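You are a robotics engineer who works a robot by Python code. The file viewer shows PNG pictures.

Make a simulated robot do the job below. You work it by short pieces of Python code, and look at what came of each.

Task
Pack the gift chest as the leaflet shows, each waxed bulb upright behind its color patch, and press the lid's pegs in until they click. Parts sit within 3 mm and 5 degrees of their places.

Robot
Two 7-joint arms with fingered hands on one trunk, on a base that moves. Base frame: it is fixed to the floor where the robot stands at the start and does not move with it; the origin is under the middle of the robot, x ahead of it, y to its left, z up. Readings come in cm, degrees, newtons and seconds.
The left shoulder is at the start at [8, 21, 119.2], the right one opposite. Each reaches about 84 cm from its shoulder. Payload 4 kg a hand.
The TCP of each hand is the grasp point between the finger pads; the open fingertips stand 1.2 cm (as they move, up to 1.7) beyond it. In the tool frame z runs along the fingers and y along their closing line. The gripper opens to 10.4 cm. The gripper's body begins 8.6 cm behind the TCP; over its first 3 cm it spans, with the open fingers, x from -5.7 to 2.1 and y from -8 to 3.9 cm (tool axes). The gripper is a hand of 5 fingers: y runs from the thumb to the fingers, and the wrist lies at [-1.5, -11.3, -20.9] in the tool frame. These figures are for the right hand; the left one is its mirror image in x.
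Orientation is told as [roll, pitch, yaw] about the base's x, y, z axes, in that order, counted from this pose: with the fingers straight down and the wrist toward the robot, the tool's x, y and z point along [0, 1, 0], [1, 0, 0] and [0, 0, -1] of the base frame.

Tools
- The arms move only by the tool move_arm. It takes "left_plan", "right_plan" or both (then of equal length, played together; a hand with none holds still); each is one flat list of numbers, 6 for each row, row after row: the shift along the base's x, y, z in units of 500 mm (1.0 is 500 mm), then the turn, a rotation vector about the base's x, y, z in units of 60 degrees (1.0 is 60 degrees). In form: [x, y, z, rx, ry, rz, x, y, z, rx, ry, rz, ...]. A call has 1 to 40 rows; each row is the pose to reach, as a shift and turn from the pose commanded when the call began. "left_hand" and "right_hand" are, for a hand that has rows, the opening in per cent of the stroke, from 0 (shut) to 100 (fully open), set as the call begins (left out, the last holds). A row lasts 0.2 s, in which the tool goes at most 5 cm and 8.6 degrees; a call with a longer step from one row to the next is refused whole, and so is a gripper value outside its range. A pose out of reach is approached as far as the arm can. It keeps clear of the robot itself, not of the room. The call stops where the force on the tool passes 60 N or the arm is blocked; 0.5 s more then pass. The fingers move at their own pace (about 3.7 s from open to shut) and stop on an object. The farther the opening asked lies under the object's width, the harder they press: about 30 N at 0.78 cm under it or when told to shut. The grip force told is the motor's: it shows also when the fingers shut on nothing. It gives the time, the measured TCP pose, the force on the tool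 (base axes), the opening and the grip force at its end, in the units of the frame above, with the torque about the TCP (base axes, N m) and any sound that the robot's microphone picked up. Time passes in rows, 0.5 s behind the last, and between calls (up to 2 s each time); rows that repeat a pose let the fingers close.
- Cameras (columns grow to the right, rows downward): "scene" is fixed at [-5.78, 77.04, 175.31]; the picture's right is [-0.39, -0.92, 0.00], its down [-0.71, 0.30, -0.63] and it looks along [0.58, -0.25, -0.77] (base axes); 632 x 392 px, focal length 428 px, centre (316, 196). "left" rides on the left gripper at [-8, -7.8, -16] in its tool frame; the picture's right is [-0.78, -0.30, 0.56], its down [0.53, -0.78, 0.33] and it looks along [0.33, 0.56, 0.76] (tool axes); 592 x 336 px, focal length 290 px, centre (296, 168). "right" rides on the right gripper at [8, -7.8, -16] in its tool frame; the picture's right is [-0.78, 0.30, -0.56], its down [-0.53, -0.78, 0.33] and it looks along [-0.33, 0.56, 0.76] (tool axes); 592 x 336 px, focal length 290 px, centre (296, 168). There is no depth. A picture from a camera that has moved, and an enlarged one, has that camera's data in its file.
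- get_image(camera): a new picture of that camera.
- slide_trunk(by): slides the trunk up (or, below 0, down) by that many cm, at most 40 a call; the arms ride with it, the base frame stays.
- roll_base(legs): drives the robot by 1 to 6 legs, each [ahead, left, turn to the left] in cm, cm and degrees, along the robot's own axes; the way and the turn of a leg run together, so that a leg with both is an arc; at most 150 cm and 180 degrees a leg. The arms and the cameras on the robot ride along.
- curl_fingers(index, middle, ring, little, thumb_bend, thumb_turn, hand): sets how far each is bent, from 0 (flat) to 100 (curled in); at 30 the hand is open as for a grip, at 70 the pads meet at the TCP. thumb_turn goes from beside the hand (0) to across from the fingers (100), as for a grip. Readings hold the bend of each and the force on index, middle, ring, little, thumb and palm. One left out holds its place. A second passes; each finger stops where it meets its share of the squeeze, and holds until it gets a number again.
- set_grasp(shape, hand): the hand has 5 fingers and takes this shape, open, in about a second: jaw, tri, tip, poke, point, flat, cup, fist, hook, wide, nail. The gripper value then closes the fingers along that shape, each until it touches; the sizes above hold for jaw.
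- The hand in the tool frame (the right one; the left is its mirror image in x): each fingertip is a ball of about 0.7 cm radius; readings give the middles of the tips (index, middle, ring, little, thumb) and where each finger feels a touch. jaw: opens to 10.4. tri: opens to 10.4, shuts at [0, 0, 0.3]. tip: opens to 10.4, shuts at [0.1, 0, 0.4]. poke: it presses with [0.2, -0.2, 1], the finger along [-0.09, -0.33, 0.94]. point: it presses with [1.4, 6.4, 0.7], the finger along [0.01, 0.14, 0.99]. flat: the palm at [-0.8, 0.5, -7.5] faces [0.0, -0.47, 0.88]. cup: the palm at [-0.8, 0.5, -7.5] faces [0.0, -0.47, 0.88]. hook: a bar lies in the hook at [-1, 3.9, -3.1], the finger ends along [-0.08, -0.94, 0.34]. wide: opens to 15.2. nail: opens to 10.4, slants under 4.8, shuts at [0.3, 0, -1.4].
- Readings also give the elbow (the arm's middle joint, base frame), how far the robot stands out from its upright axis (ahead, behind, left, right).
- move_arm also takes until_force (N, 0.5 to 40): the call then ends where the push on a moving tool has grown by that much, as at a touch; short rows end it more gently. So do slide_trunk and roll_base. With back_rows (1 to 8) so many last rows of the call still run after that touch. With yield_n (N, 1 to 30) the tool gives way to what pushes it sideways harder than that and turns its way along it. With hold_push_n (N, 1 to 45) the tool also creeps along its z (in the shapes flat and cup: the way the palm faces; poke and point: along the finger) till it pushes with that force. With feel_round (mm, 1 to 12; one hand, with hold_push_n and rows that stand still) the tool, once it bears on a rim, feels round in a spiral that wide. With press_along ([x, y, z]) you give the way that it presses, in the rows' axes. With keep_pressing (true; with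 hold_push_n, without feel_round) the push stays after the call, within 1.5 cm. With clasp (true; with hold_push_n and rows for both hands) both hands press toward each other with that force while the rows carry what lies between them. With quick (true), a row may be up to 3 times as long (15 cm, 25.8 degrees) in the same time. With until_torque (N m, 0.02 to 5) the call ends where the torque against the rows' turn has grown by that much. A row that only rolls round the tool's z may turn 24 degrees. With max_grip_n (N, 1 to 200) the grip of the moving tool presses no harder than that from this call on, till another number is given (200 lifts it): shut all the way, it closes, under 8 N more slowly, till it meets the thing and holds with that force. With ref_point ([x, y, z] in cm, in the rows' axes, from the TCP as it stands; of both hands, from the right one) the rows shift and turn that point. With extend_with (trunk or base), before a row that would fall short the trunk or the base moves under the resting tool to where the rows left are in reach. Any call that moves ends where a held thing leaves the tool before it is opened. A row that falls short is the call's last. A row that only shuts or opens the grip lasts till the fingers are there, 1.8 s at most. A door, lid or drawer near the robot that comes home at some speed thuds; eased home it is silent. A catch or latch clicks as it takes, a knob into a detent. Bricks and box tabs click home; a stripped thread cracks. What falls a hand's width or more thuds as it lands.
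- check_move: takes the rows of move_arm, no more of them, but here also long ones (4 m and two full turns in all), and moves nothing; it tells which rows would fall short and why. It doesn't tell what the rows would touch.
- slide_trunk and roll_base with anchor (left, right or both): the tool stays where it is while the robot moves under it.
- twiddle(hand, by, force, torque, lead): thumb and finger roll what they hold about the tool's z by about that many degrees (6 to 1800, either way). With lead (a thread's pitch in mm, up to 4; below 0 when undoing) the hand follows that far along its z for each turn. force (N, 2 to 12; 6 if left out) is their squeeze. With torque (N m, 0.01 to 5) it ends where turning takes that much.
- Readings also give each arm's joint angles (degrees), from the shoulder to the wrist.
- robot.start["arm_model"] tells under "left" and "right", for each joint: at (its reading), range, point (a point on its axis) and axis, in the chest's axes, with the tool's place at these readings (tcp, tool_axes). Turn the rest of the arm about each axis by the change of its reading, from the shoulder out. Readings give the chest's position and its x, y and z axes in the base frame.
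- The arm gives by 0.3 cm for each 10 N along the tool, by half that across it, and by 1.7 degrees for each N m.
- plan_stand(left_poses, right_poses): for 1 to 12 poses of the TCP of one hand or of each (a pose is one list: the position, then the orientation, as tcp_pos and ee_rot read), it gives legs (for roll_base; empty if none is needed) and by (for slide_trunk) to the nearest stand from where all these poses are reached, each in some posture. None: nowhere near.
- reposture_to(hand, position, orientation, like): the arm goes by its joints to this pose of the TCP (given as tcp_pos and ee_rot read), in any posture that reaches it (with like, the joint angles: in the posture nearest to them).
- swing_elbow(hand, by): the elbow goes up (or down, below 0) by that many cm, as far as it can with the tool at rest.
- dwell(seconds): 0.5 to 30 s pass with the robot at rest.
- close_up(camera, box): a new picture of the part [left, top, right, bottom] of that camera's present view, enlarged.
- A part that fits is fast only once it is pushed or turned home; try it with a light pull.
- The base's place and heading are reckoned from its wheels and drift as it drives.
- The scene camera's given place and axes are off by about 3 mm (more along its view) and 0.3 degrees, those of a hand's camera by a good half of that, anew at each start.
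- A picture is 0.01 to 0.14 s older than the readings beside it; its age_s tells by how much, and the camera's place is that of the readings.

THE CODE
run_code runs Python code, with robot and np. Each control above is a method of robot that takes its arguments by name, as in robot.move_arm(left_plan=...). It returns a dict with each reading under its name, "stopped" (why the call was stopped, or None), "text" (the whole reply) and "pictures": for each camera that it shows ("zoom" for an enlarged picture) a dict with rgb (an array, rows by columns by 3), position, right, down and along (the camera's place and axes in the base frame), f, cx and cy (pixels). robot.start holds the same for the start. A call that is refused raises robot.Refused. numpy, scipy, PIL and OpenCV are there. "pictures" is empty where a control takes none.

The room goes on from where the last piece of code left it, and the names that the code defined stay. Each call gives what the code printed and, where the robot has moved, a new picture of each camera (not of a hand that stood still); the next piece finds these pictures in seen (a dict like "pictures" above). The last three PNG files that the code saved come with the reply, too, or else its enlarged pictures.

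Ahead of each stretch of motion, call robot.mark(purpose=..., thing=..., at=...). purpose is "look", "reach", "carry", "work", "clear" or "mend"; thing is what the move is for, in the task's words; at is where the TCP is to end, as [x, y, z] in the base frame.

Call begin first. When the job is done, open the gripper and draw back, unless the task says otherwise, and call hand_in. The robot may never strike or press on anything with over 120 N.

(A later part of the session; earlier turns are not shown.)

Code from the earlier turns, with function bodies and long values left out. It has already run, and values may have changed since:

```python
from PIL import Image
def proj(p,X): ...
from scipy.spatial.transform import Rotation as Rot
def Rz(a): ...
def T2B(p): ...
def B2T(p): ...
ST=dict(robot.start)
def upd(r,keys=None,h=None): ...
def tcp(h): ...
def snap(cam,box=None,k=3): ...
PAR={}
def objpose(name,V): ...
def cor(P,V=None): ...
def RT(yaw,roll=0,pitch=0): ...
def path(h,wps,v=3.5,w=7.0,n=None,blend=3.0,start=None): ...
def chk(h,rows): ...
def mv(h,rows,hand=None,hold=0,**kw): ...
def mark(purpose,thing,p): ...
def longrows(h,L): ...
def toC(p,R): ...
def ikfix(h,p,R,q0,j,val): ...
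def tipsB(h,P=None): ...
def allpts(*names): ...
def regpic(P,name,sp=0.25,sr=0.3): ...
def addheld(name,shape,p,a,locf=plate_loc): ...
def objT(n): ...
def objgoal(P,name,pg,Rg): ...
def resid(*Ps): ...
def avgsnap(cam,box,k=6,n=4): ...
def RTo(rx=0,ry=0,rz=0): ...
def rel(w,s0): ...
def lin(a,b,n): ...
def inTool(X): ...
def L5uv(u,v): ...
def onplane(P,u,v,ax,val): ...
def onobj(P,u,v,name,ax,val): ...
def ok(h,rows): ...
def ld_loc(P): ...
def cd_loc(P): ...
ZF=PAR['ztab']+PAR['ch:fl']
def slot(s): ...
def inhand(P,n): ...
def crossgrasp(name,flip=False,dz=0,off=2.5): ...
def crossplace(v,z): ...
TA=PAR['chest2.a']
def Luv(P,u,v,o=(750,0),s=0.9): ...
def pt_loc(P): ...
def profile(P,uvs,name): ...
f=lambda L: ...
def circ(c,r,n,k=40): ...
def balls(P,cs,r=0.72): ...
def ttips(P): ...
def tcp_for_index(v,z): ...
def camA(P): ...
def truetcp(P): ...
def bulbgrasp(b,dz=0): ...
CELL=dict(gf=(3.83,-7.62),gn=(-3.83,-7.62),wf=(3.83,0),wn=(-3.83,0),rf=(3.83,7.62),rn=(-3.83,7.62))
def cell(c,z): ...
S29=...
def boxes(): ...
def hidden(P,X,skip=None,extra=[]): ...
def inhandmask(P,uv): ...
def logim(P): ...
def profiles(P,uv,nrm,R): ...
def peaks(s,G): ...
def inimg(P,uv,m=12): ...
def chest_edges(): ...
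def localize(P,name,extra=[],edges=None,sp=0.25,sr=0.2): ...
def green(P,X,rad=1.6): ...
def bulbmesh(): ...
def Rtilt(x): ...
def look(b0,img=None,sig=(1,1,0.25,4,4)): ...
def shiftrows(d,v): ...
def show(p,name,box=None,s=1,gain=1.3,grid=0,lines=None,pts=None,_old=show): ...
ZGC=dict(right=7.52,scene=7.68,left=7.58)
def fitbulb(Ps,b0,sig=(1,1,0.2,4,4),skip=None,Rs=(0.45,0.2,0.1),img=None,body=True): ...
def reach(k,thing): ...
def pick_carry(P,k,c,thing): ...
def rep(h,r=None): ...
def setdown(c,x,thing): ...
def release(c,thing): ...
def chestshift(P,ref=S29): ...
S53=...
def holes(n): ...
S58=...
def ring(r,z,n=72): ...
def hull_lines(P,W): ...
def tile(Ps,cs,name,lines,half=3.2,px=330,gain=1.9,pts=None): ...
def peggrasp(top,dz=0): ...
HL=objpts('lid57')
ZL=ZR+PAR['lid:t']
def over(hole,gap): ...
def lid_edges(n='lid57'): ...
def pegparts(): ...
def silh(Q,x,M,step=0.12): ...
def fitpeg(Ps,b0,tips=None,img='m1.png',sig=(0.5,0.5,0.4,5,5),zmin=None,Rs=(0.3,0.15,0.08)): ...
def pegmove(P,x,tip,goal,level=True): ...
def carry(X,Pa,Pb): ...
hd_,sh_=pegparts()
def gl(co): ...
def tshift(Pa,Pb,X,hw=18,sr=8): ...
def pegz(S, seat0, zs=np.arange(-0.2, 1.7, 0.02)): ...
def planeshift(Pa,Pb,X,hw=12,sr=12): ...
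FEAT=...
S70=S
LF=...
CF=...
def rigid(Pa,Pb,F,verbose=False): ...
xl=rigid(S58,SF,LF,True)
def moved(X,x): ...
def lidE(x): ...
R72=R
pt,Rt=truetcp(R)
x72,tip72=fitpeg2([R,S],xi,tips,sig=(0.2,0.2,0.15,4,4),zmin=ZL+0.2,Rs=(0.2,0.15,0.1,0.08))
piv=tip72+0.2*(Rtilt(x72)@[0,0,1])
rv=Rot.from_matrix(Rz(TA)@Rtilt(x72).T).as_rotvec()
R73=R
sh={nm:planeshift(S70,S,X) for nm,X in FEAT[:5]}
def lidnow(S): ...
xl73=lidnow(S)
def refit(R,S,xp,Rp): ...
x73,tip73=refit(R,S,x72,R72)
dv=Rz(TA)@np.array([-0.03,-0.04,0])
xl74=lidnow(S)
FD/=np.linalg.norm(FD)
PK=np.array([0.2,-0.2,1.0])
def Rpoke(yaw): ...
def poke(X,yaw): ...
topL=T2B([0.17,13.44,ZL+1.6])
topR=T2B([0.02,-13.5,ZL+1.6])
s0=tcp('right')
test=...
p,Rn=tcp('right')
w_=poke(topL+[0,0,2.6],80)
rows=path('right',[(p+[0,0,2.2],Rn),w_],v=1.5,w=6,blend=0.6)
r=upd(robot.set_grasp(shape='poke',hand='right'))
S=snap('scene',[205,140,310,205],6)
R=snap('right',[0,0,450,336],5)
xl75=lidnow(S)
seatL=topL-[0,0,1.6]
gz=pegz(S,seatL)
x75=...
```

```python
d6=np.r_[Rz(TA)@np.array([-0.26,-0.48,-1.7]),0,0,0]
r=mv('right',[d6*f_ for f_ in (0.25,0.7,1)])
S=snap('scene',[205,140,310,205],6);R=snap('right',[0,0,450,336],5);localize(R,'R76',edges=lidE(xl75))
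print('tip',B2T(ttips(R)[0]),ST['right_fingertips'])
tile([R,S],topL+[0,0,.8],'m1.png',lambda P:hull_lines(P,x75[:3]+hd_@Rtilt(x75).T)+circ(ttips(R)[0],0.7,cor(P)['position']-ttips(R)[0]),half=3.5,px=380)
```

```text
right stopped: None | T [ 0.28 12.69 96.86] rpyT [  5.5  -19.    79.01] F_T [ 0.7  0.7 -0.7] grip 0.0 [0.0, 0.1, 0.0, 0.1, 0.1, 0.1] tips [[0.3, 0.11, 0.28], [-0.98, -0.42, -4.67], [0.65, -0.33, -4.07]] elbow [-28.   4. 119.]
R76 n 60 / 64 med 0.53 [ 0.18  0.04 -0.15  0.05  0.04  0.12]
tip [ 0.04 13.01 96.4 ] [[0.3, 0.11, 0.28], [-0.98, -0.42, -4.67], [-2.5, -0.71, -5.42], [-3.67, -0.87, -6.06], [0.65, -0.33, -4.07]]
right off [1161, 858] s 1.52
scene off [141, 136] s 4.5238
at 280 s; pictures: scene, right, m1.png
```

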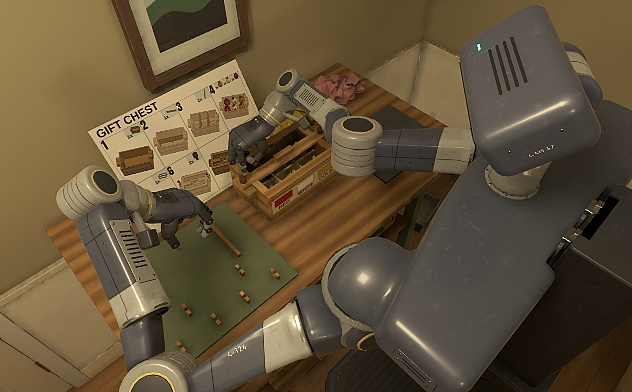

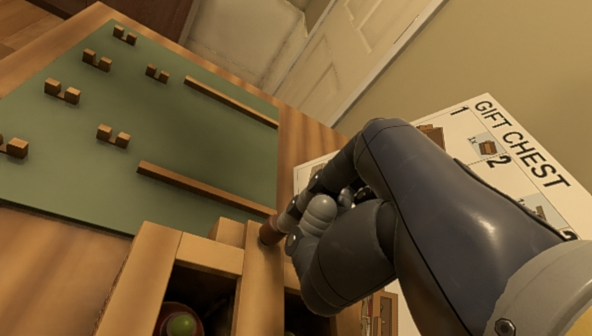

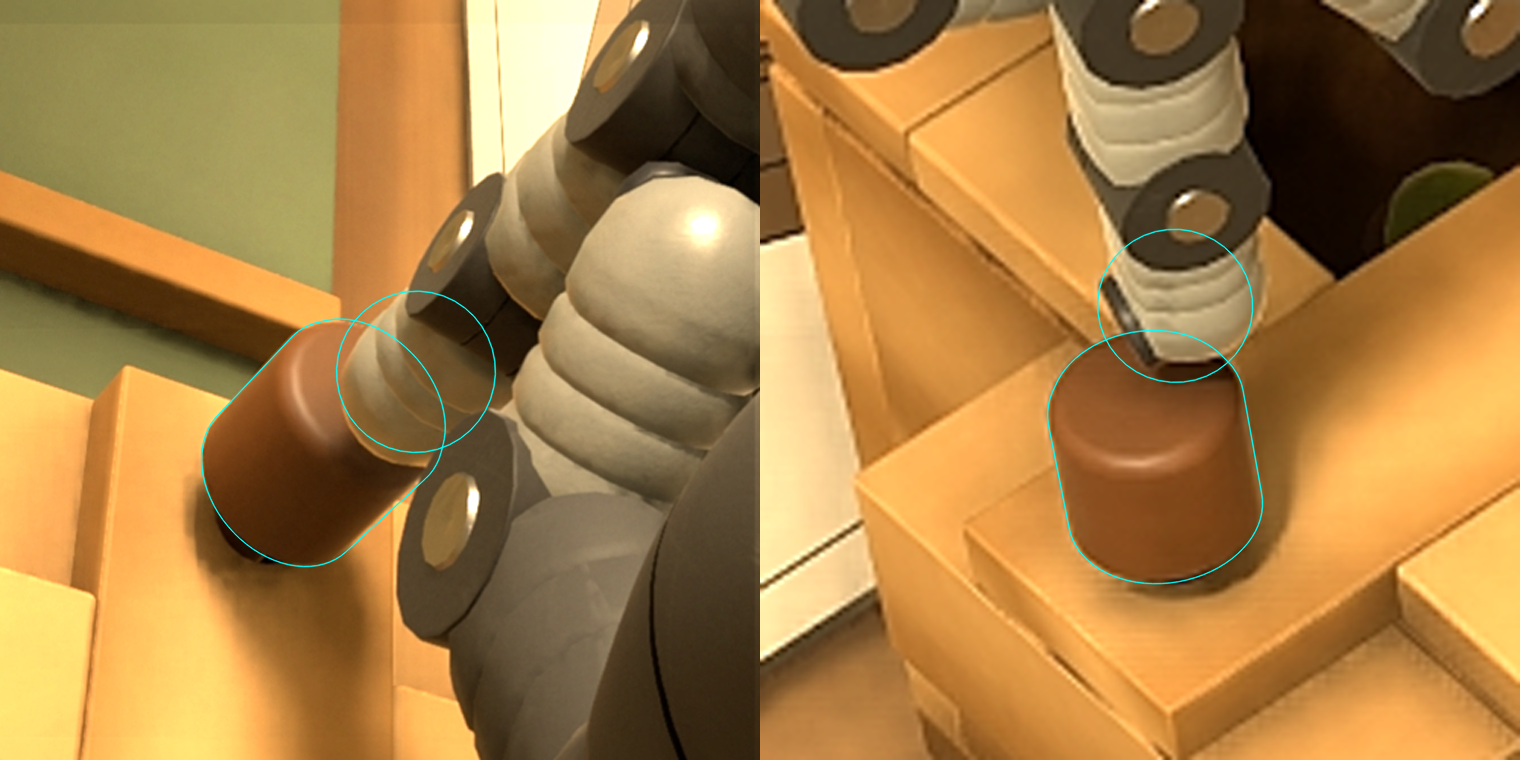

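```python
dv=Rz(TA)@np.array([0.12,0.5,0])
mark('work','second peg',poke(topL,80)[0])
rows=[np.r_[dv*0.7,0,0,0],np.r_[dv+[0,0,-0.08],0,0,0]]+[np.r_[dv+[0,0,-0.08-0.2*(i+1)],0,0,0] for i in range(13)]
r=mv('right',rows,until_force=30)
print([l for l in r['text'].split('\n') if not l.startswith(('left_','right_','chest','trunk','robot','stands'))],ST['right_touch'])
S=snap('scene',[205,140,310,205],6);R=snap('right',[0,0,450,336],5);xl77=lidnow(S);localize(R,'R77',edges=lidE(xl77))
print('gap',pegz(S,seatL),'tip',B2T(ttips(R)[0]))
tile([R,S],topL+[0,0,-.3],'m1.png',lambda P:hull_lines(P,seatL+hd_),half=3.5,px=380)
```

```text
right stopped: None | T [ 0.31 13.29 95.76] rpyT [  5.3  -20.3   79.21] F_T [-1.33 -2.06 25.5 ] grip 0.1 [26.0, 0.0, 0.0, 0.0, 0.0, 0.1] tips [[0.16, 0.03, 0.29], [-0.98, -0.42, -4.67], [0.65, -0.33, -4.07]] elbow [-27.   4. 119.]
    {'heard': 'snap'}
['t: 283.4', "right joints allow a turn about the tool's z of: [170.0, -30.0]", 'heard: snap'] [[0.1, 0.31, 0.97], None, None, None, None]
lid hole [ 0.23 13.4  93.18]
R77 n 60 / 64 med 0.6 [-0.1  -0.02 -0.18  0.04  0.01  0.01]
gap -0.06000000000000008 tip [ 0.26 13.52 95.22]
right off [1149, 886] s 1.4786
scene off [145, 154] s 4.5783
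at 283 s; pictures: scene, right, m1.png
```

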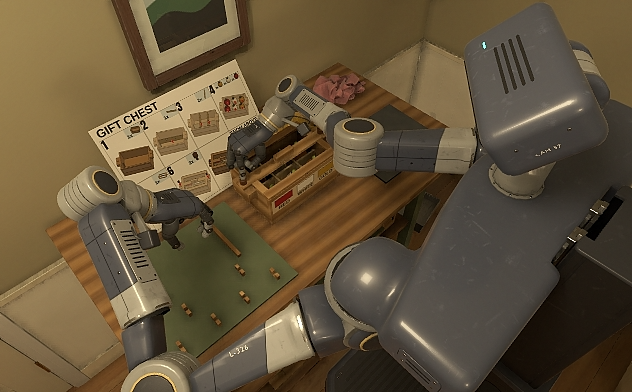

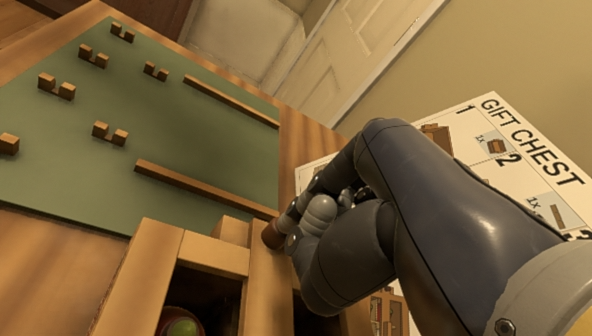

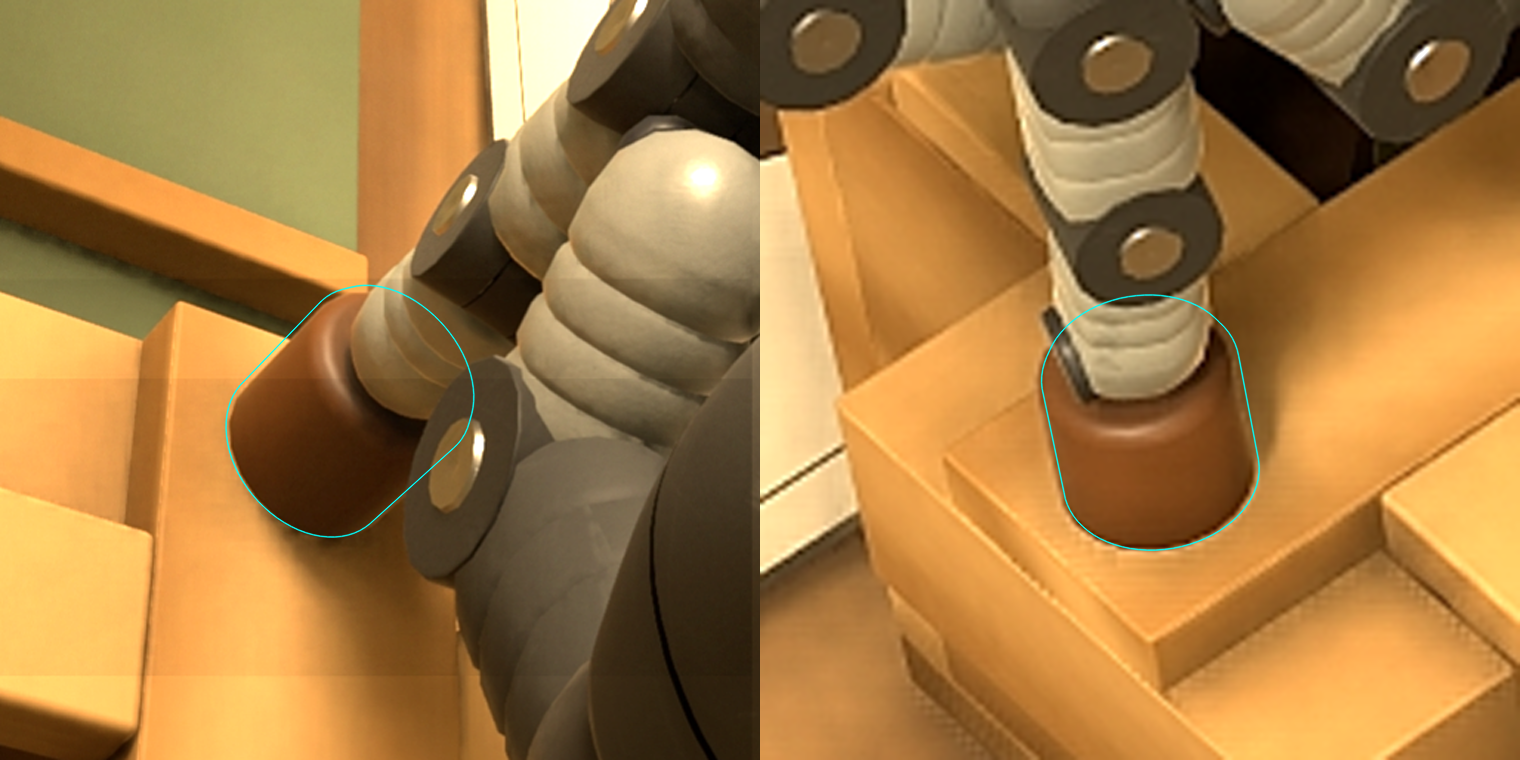

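```python
cmd=(T2B([0.40,13.19,94.18]),RT(79.01,5.5,-19.0))
rows=path('right',[poke(topL+[0,0,3.5],80),poke(topR+[0,0,3.5],55),poke(topR+[0,0,0.9],55)],v=2.2,w=6,blend=2.0,start=cmd)
print(rows[[0,1,2,-3,-2,-1]],len(rows));assert ok('right',rows) and np.abs(rows[-1,3:]).max()<28
mark('reach','first peg',poke(topR+[0,0,0.25],55)[0])
r=mv('right',rows)
SF=snap('scene',[222,85,350,232],6);S=SF;xl78=rigid(S58,SF,LF);xc78=rigid(S29,SF,CF)
R=snap('right',[0,0,450,336],5);localize(R,'R78',edges=lidE(xl78))
print('tip',B2T(ttips(R)[0]),'left gap',pegz(S,seatL))
x78,tip78=fitpeg2([R,S],np.r_[topR-[0,0,1.38],0,0],ttips(R)[[0]],sig=(0.1,0.1,0.15,2,2),zmin=ZL+0.1,Rs=(0.15,0.1,0.08),img=None)
tile([R,S],topR+[0,0,.3],'m1.png',lambda P:hull_lines(P,x78[:3]+hd_@Rtilt(x78).T)+circ(ttips(R)[0],0.7,cor(P)['position']-ttips(R)[0]),half=3.5,px=380)
tile([S],topL-[0,0,1],'m2.png',lambda P:hull_lines(P,seatL+hd_),half=3.5)
```

```text
[[  0.     0.01   0.9    0.05   0.     0.01]
 [  0.     0.04   2.69   0.14   0.01   0.03]
 [  0.21  -0.49   4.69   0.24   0.01  -0.5 ]
 [  9.25 -24.57   4.9    0.26  -0.04 -24.28]
 [  9.5  -25.24   3.41   0.26  -0.04 -24.95]
 [  9.5  -25.24   2.51   0.26  -0.04 -24.95]] 17
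right stopped: None | T [  0.09 -13.69  96.81] rpyT [  5.3  -19.6   54.31] F_T [-0.35 -0.08  0.5 ] grip 0.0 [0.1, 0.0, 0.0, 0.0, 0.1, 0.0] tips [[0.17, 0.06, 0.31], [-0.98, -0.42, -4.67], [0.65, -0.33, -4.07]] elbow [-23.  -5. 120.]
shift [ 0.13 -0.06] turn -0.57 n 10 med 0.004 at hL [ 0.27 -0.06] at hR [ 0.   -0.06]
shift [ 0.06 -0.02] turn -0.22 n 10 med 0.005 at hL [ 0.12 -0.02] at hR [ 0.01 -0.02]
R78 n 241 / 256 med 0.42 [ 0.15 -0.02 -0.12  0.02  0.13  0.05]
tip [  0.04 -13.45  96.43] left gap -0.0200000000000001
peg head bottom T [ -0.01 -13.5   93.42] tip T [ -0.04 -13.53  91.32] tilt [-1.01  0.95] n [70, 69] med 0.02
right off [1137, 911] s 1.5139
scene off [514, 183] s 5.0667
scene off [45, 495] s 3.9759
at 287 s; pictures: scene, right, m1.png, m2.png
```

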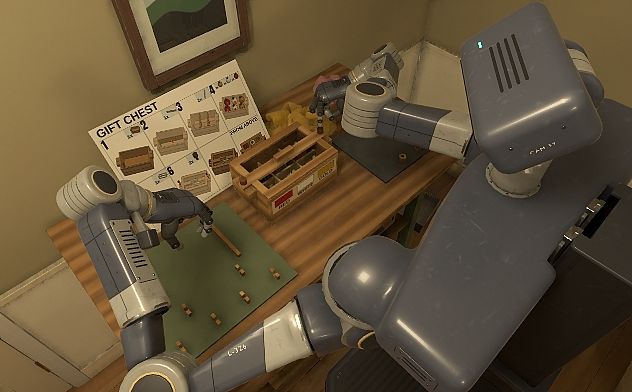

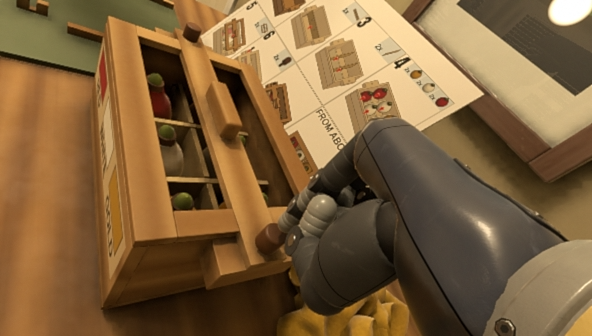

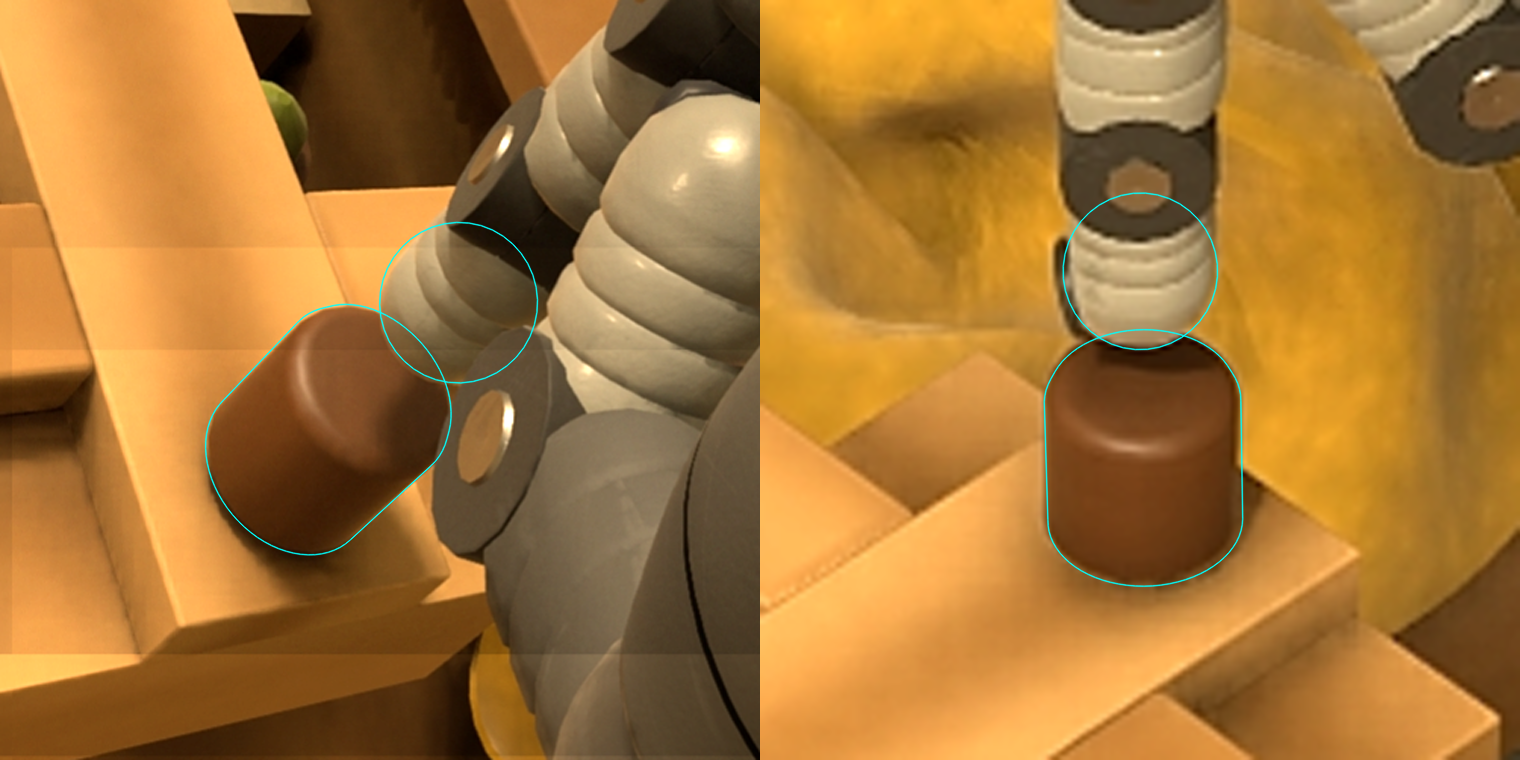

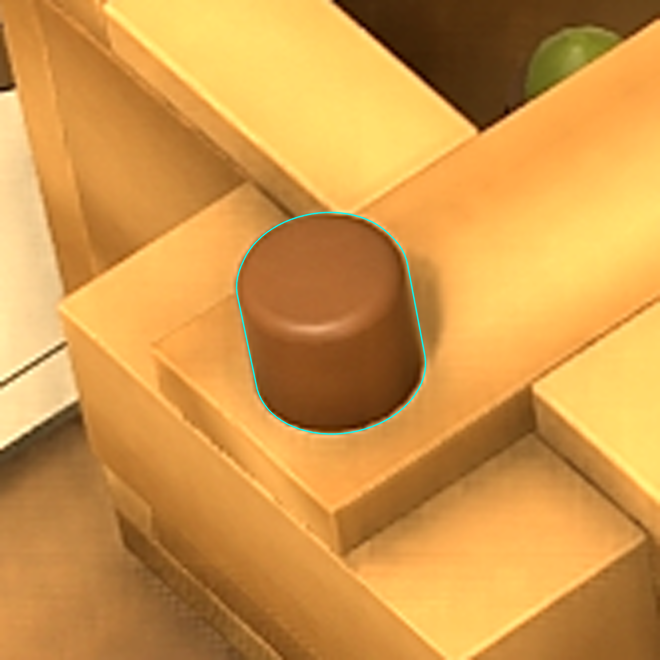

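```python
pA,RA=tcp('right')
mark('work','first peg',poke(topR,55)[0])
dv=Rz(TA)@np.array([-0.08,-0.06,0])
zs=[0.3,0.6]+list(0.6+0.21*np.arange(1,11))
r=mv('right',[np.r_[dv+[0,0,-z_],0,0,0] for z_ in zs],until_force=30)
print([l for l in r['text'].split('\n') if not l.startswith(('left_','right_','chest','trunk','robot','stands'))],ST['right_touch'])
SF=snap('scene',[222,85,350,232],6);S=SF;xl79=rigid(S58,SF,LF);xc79=rigid(S29,SF,CF)
R=snap('right',[0,0,450,336],5);localize(R,'R79',edges=lidE(xl79))
seatR=topR-[0,0,1.6];print('gaps',pegz(S,seatL),pegz(S,seatR))
tile([R,S],topR+[0,0,-.3],'m1.png',lambda P:hull_lines(P,seatR+hd_),half=3.5,px=380)
```

```text
right stopped: None | T [  0.02 -13.84  95.75] rpyT [  4.8  -20.7   54.31] F_T [-1.13 -1.82 29.5 ] grip 0.0 [29.7, 0.0, 0.0, 0.1, 0.0, 0.0] tips [[0.17, 0.06, 0.31], [-0.98, -0.42, -4.67], [0.65, -0.33, -4.07]] elbow [-22.  -5. 119.]
    {'heard': 'snap'}
['t: 289.9', "right joints allow a turn about the tool's z of: [80.0, -100.0]", 'heard: snap'] [[0.18, 0.46, 1.01], None, None, None, None]
shift [ 0.12 -0.06] turn -0.59 n 10 med 0.006 at hL [ 0.26 -0.06] at hR [-0.01 -0.06]
shift [ 0.06 -0.02] turn -0.22 n 10 med 0.004 at hL [ 0.11 -0.02] at hR [ 0.01 -0.02]
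R79 n 243 / 255 med 0.27 [ 0.05 -0.07  0.07 -0.18  0.19  0.04]
gaps -0.0200000000000001 0.01999999999999988
right off [1155, 886] s 1.502
scene off [514, 192] s 5.0667
at 290 s; pictures: scene, right, m1.png
```

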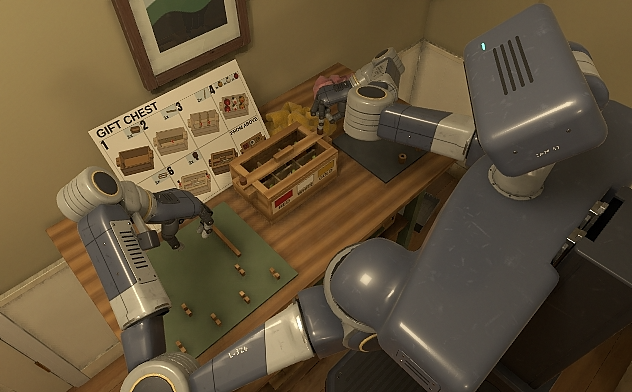

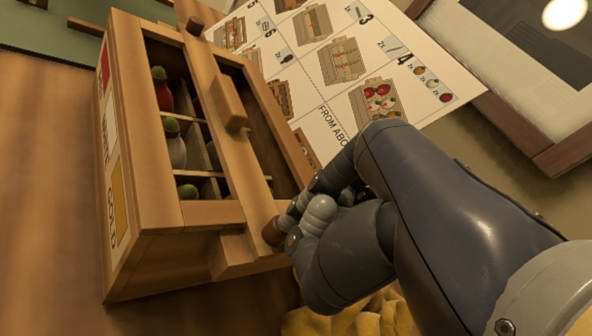

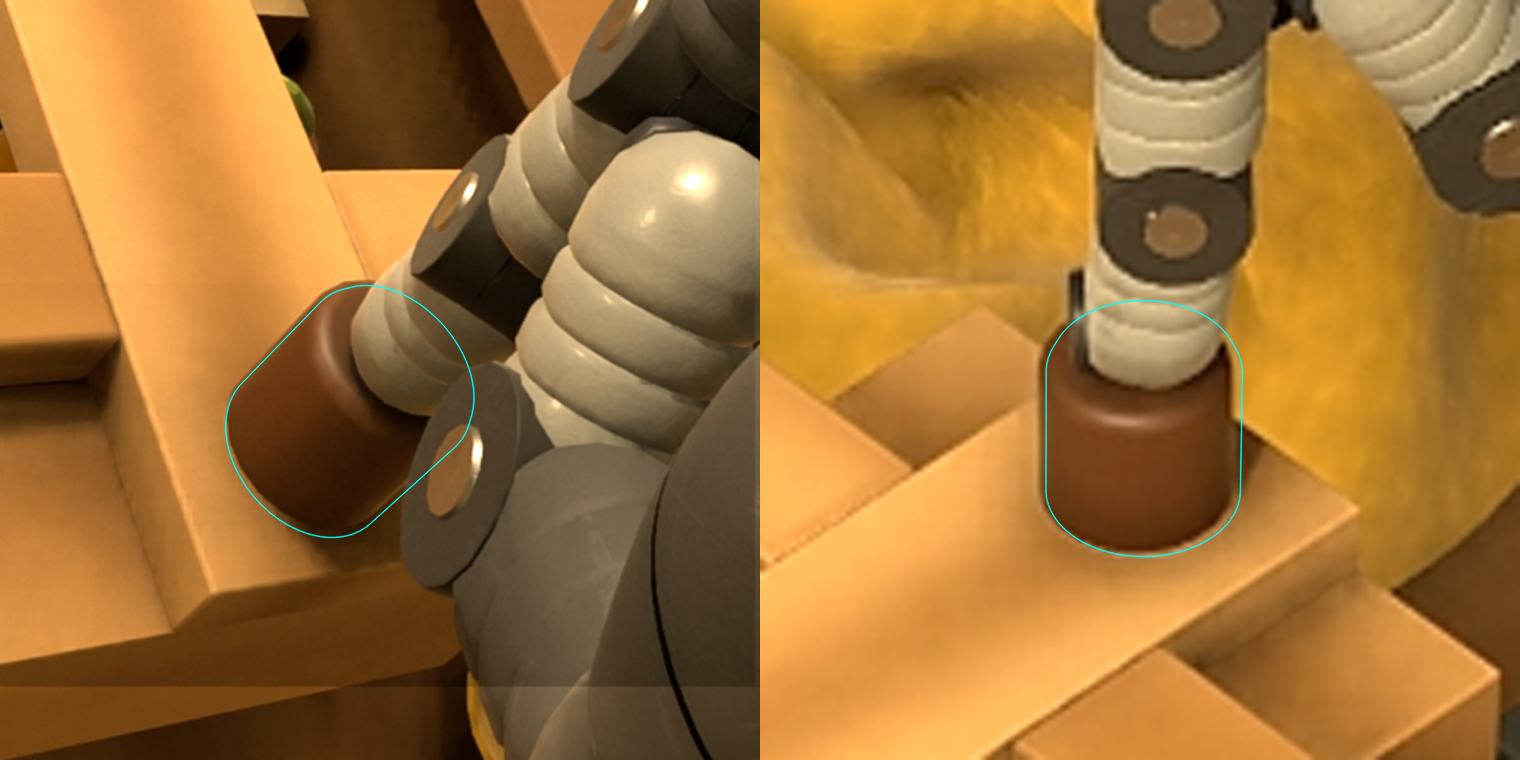

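```python
cmd=(pA+dv+[0,0,-zs[-1]],RA)
end=T2B([-6,-27,108])
rows=path('right',[(cmd[0]+[0,0,9],RA),(end,RA)],v=2.4,blend=3,start=cmd);print(rows[[0,1,2,-1]])
assert ok('right',rows)
mark('clear','gift chest',end)
r=mv('right',rows,hand=100)
SF=snap('scene',[222,85,350,232],6);S=SF;xl80=rigid(S58,SF,LF);xc80=rigid(S29,SF,CF)
print('gaps',pegz(S,seatL),pegz(S,seatR))
R=snap('right',[0,0,400,336],3)
show(S,'m0.png',gain=1.5,s=1.3);show(R,'m1.png',gain=1.7)
Lf=snap('scene',[85,55,275,240],6);show(Lf,'m2.png',gain=1.2)
print(CELL)
```

```text
[[  0.     0.     0.94   0.     0.     0.  ]
 [  0.     0.     2.81   0.     0.     0.  ]
 [  0.     0.     5.06   0.     0.     0.  ]
 [ -0.84 -14.53  13.89   0.     0.     0.  ]]
right stopped: None | T [ -6.02 -27.   108.04] rpyT [  5.3  -19.5   54.21] F_T [-0.8  -0.12 -0.2 ] grip 0.0 [0.1, 0.0, 0.0, 0.1, 0.1, 0.0] tips [[0.17, 0.06, 0.31], [-0.98, -0.42, -4.67], [0.65, -0.33, -4.07]] elbow [-22. -15. 130.]
shift [ 0.13 -0.06] turn -0.58 n 10 med 0.002 at hL [ 0.27 -0.06] at hR [-0.   -0.06]
shift [ 0.07 -0.02] turn -0.21 n 10 med 0.006 at hL [ 0.11 -0.02] at hR [ 0.02 -0.02]
gaps -0.0200000000000001 0.01999999999999988
{'gf': (3.83, -7.62), 'gn': (-3.83, -7.62), 'wf': (3.83, 0), 'wn': (-3.83, 0), 'rf': (3.83, 7.62), 'rn': (-3.83, 7.62)}
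at 293 s; pictures: scene, right, m0.png, m1.png, m2.png
```

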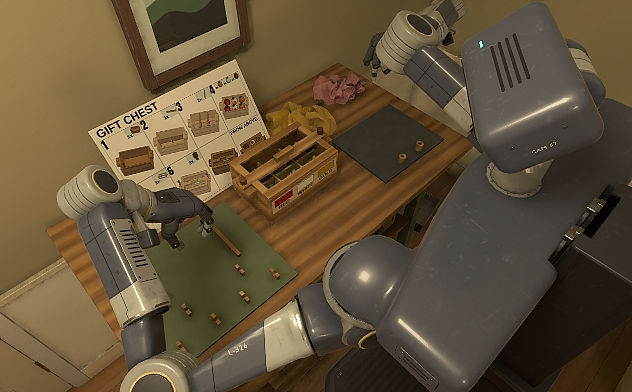

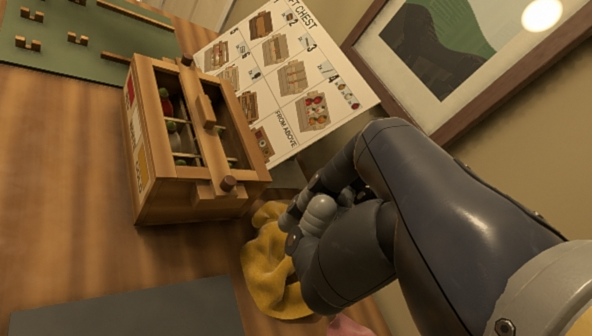

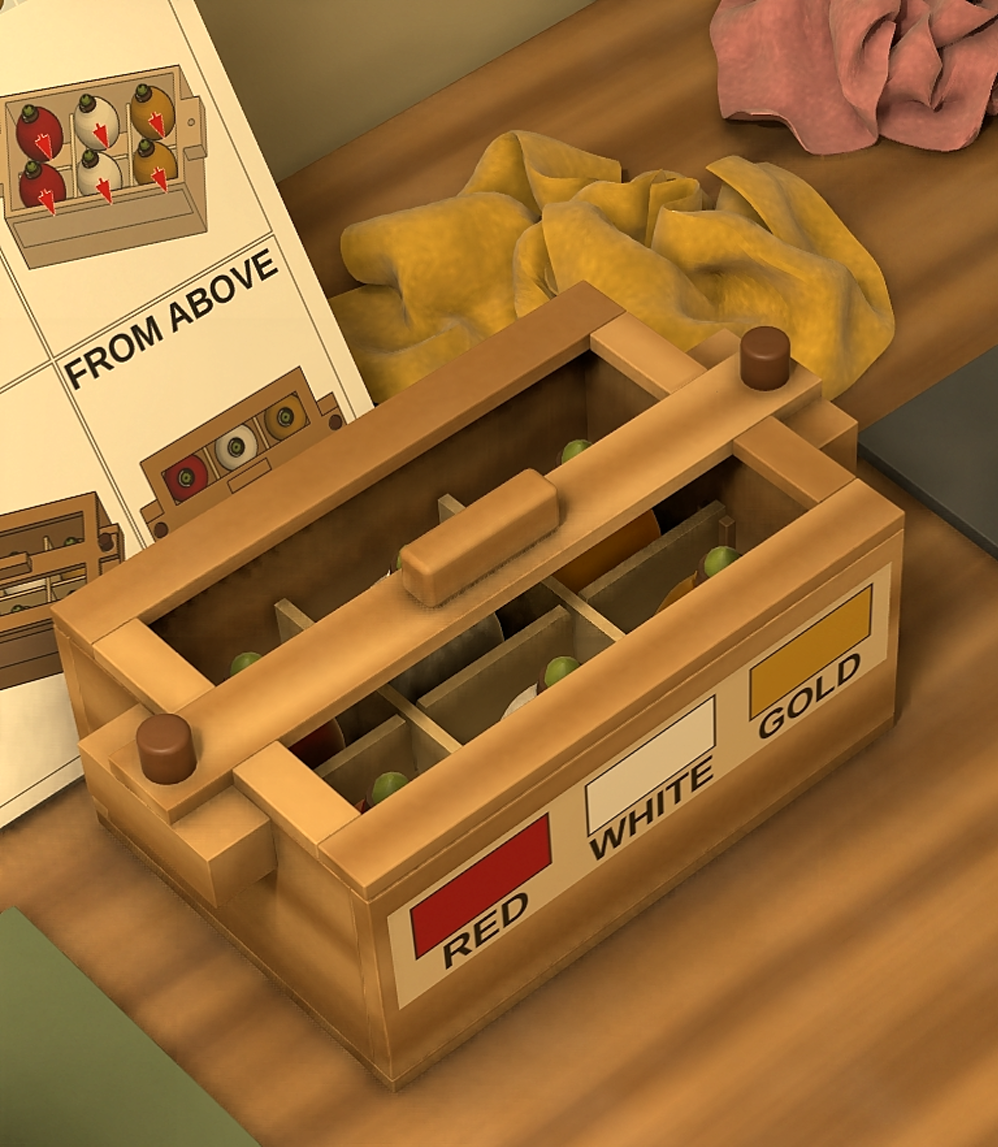

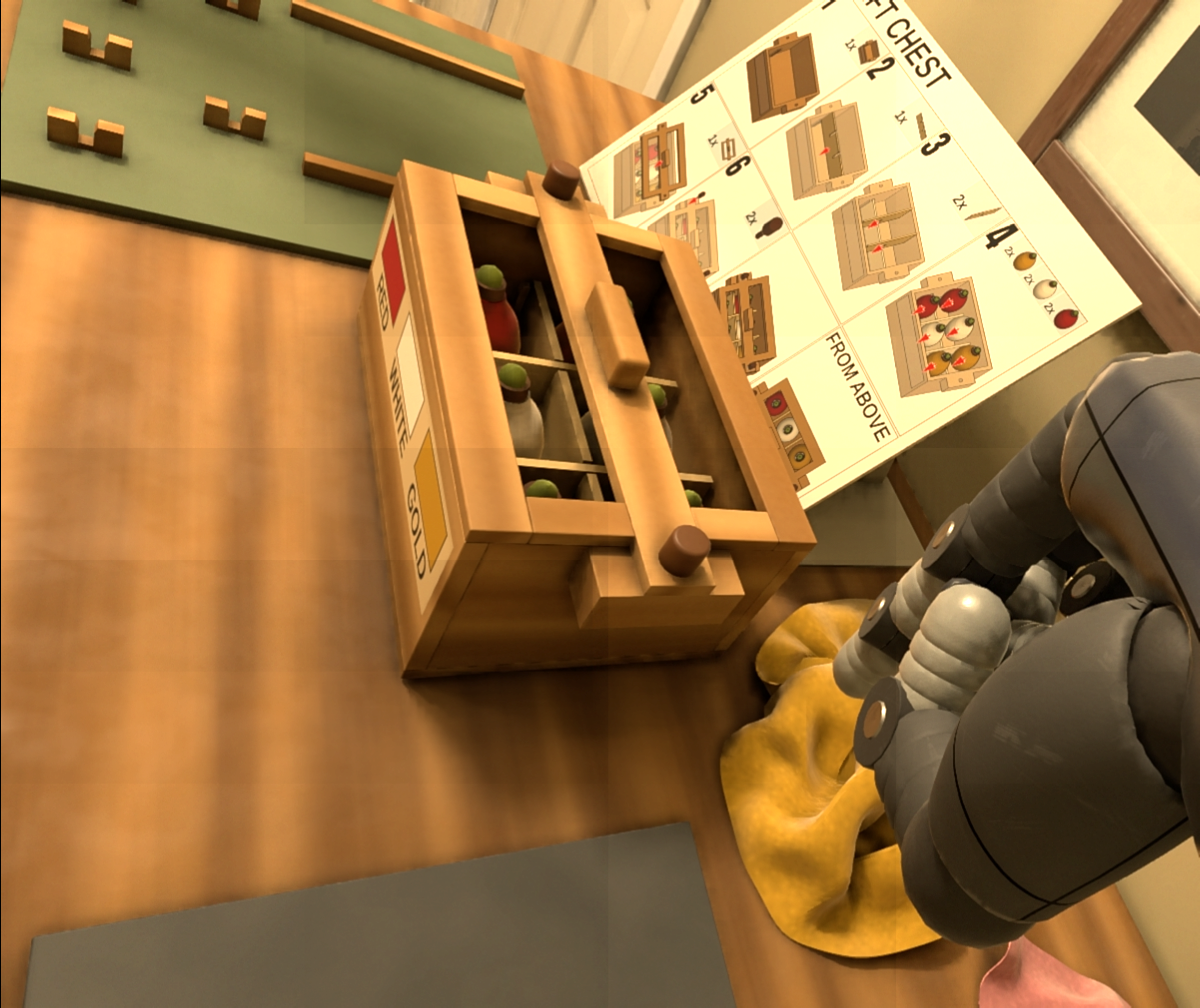

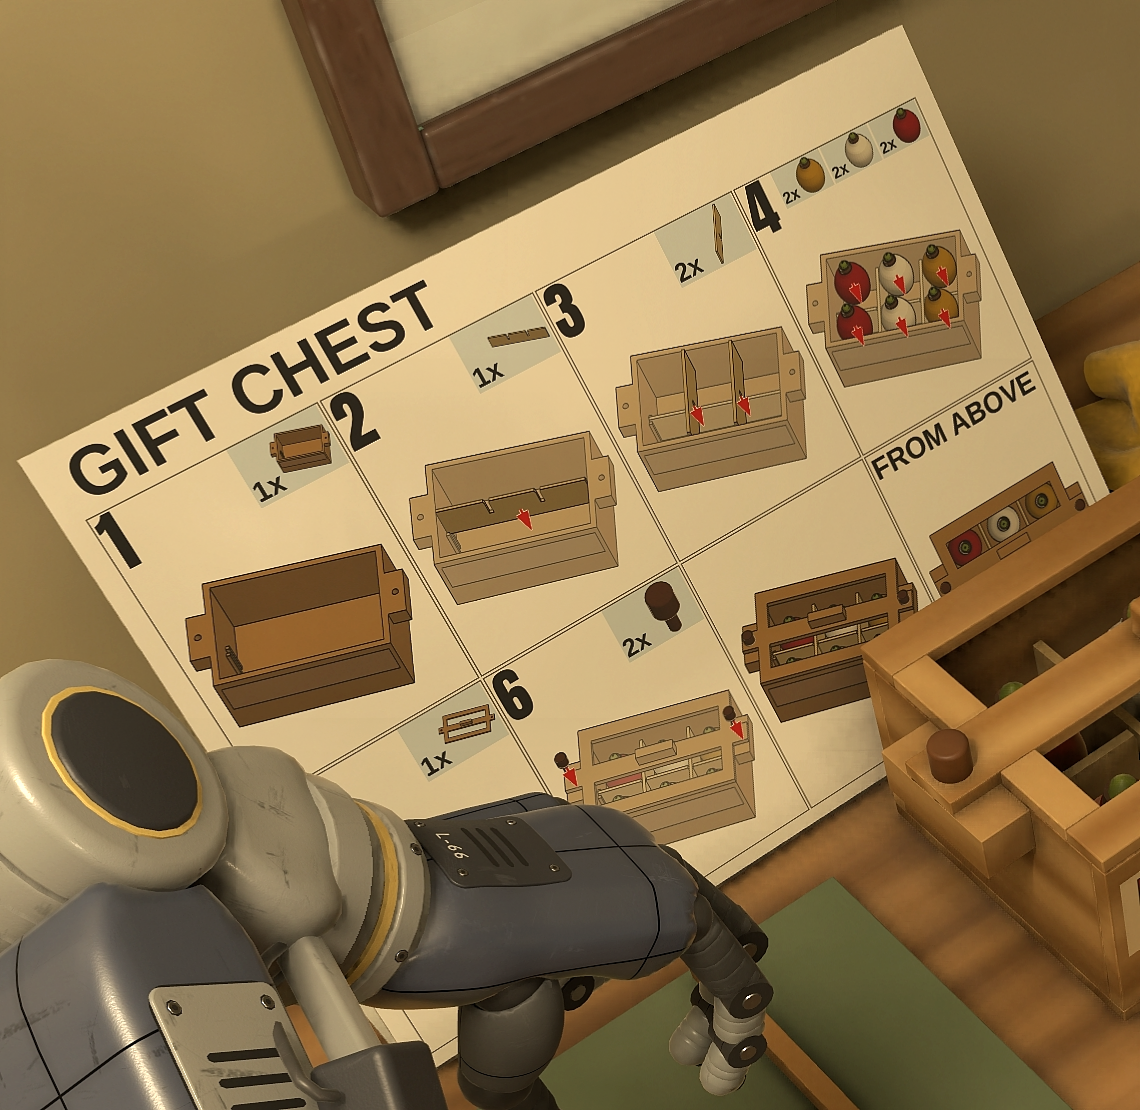

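```python
def gpts(P,X):
    Q_=cor(P);c_=proj(Q_,X);k=Q_['f']/((X-Q_['position'])@Q_['along']);im=P['rgb'].astype(float);gi=(im[...,1]-im[...,0]*0.9)
    from scipy.ndimage import map_coordinates
    return Q_,c_,k,gi
tiles=[]
for c_,(cu,cv) in CELL.items():
    xb=fitbulb([S53],cell(c_,ZF),sig=(1,1,.01,.1,.1),body=False)
    X0=xb[:3]+[0,0,ZGC['scene']];X1=moved(X0,xc80);col=[]
    for P_,X_ in ((S53,X0),(SF,X1)):
        tile([P_],X_,'/tmp/b.bmp',lambda P:circ(X_,0.63,cor(P)['position']-X_),half=1.3,px=130,gain=2.0);col.append(np.array(Image.open('/tmp/b.bmp')))
    tiles.append(np.vstack(col));print(c_,'offset before lid',(B2T(xb[:3])-B2T(cell(c_,ZF)))[:2])
Image.fromarray(np.hstack(tiles)).save('m1.png')
pl,Rl=objpose('lid57',PAR);pc,Rc_=objpose('chest2',PAR)
print('lid vs chest',(B2T(moved(pl,xl80))-B2T(moved(pc,xc80)))[:2],np.degrees(Rot.from_matrix(Rl@Rc_.T).as_rotvec())+[0,0,np.degrees(xl80[2]-xc80[2])])
```

```text
bulb base T [ 3.7  -7.61 82.78] tilt [-0. -0.] green r [0.61] gres [-0. -0.] n [] med None
scene off [419, 265] s 4.8148
scene off [418, 324] s 4.8148
gf offset before lid [-0.13  0.01]
bulb base T [-3.84 -7.64 82.78] tilt [ 0. -0.] green r [0.61] gres [-0.  0.] n [] med None
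scene off [528, 346] s 4.6429
scene off [527, 406] s 4.6429
gn offset before lid [-0.01 -0.02]
bulb base T [ 3.79  0.13 82.78] tilt [-0. -0.] green r [0.62] gres [ 0. -0.] n [] med None
scene off [291, 344] s 4.6429
scene off [291, 403] s 4.6429
wf offset before lid [-0.04  0.13]
bulb base T [-3.92 -0.04 82.78] tilt [ 0. -0.] green r [0.62] gres [-0. -0.] n [] med None
scene off [405, 431] s 4.4828
scene off [404, 490] s 4.4828
wn offset before lid [-0.09 -0.04]
bulb base T [ 3.7   7.67 82.78] tilt [-0. -0.] green r [0.62] gres [-0. -0.] n [] med None
scene off [163, 428] s 4.4828
scene off [162, 487] s 4.4828
rf offset before lid [-0.13  0.05]
bulb base T [-3.88  7.62 82.78] tilt [-0. -0.] green r [0.61] gres [-0. -0.] n [] med None
scene off [273, 520] s 4.4828
scene off [272, 579] s 4.4828
rn offset before lid [-0.05  0.  ]
lid vs chest [ 0.04 -0.04] [-0.07 -0.05 -0.3 ]
at 293 s; pictures: m1.png
```

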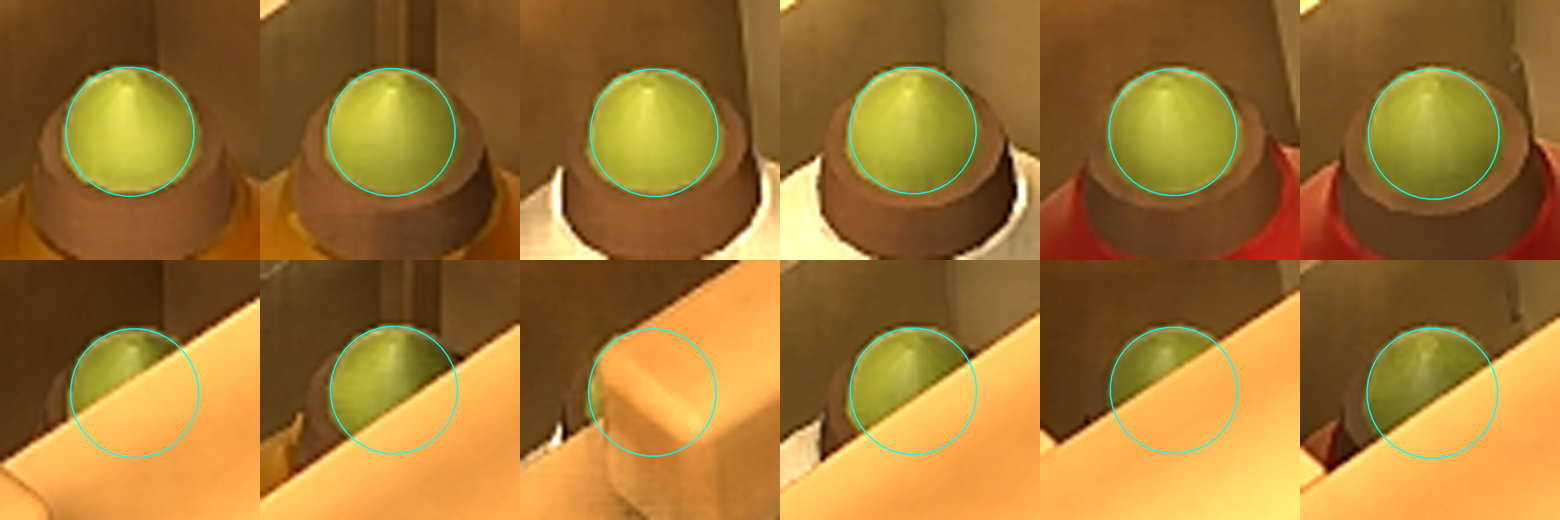

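Request:
hand_in()

```text
Handed in.
```

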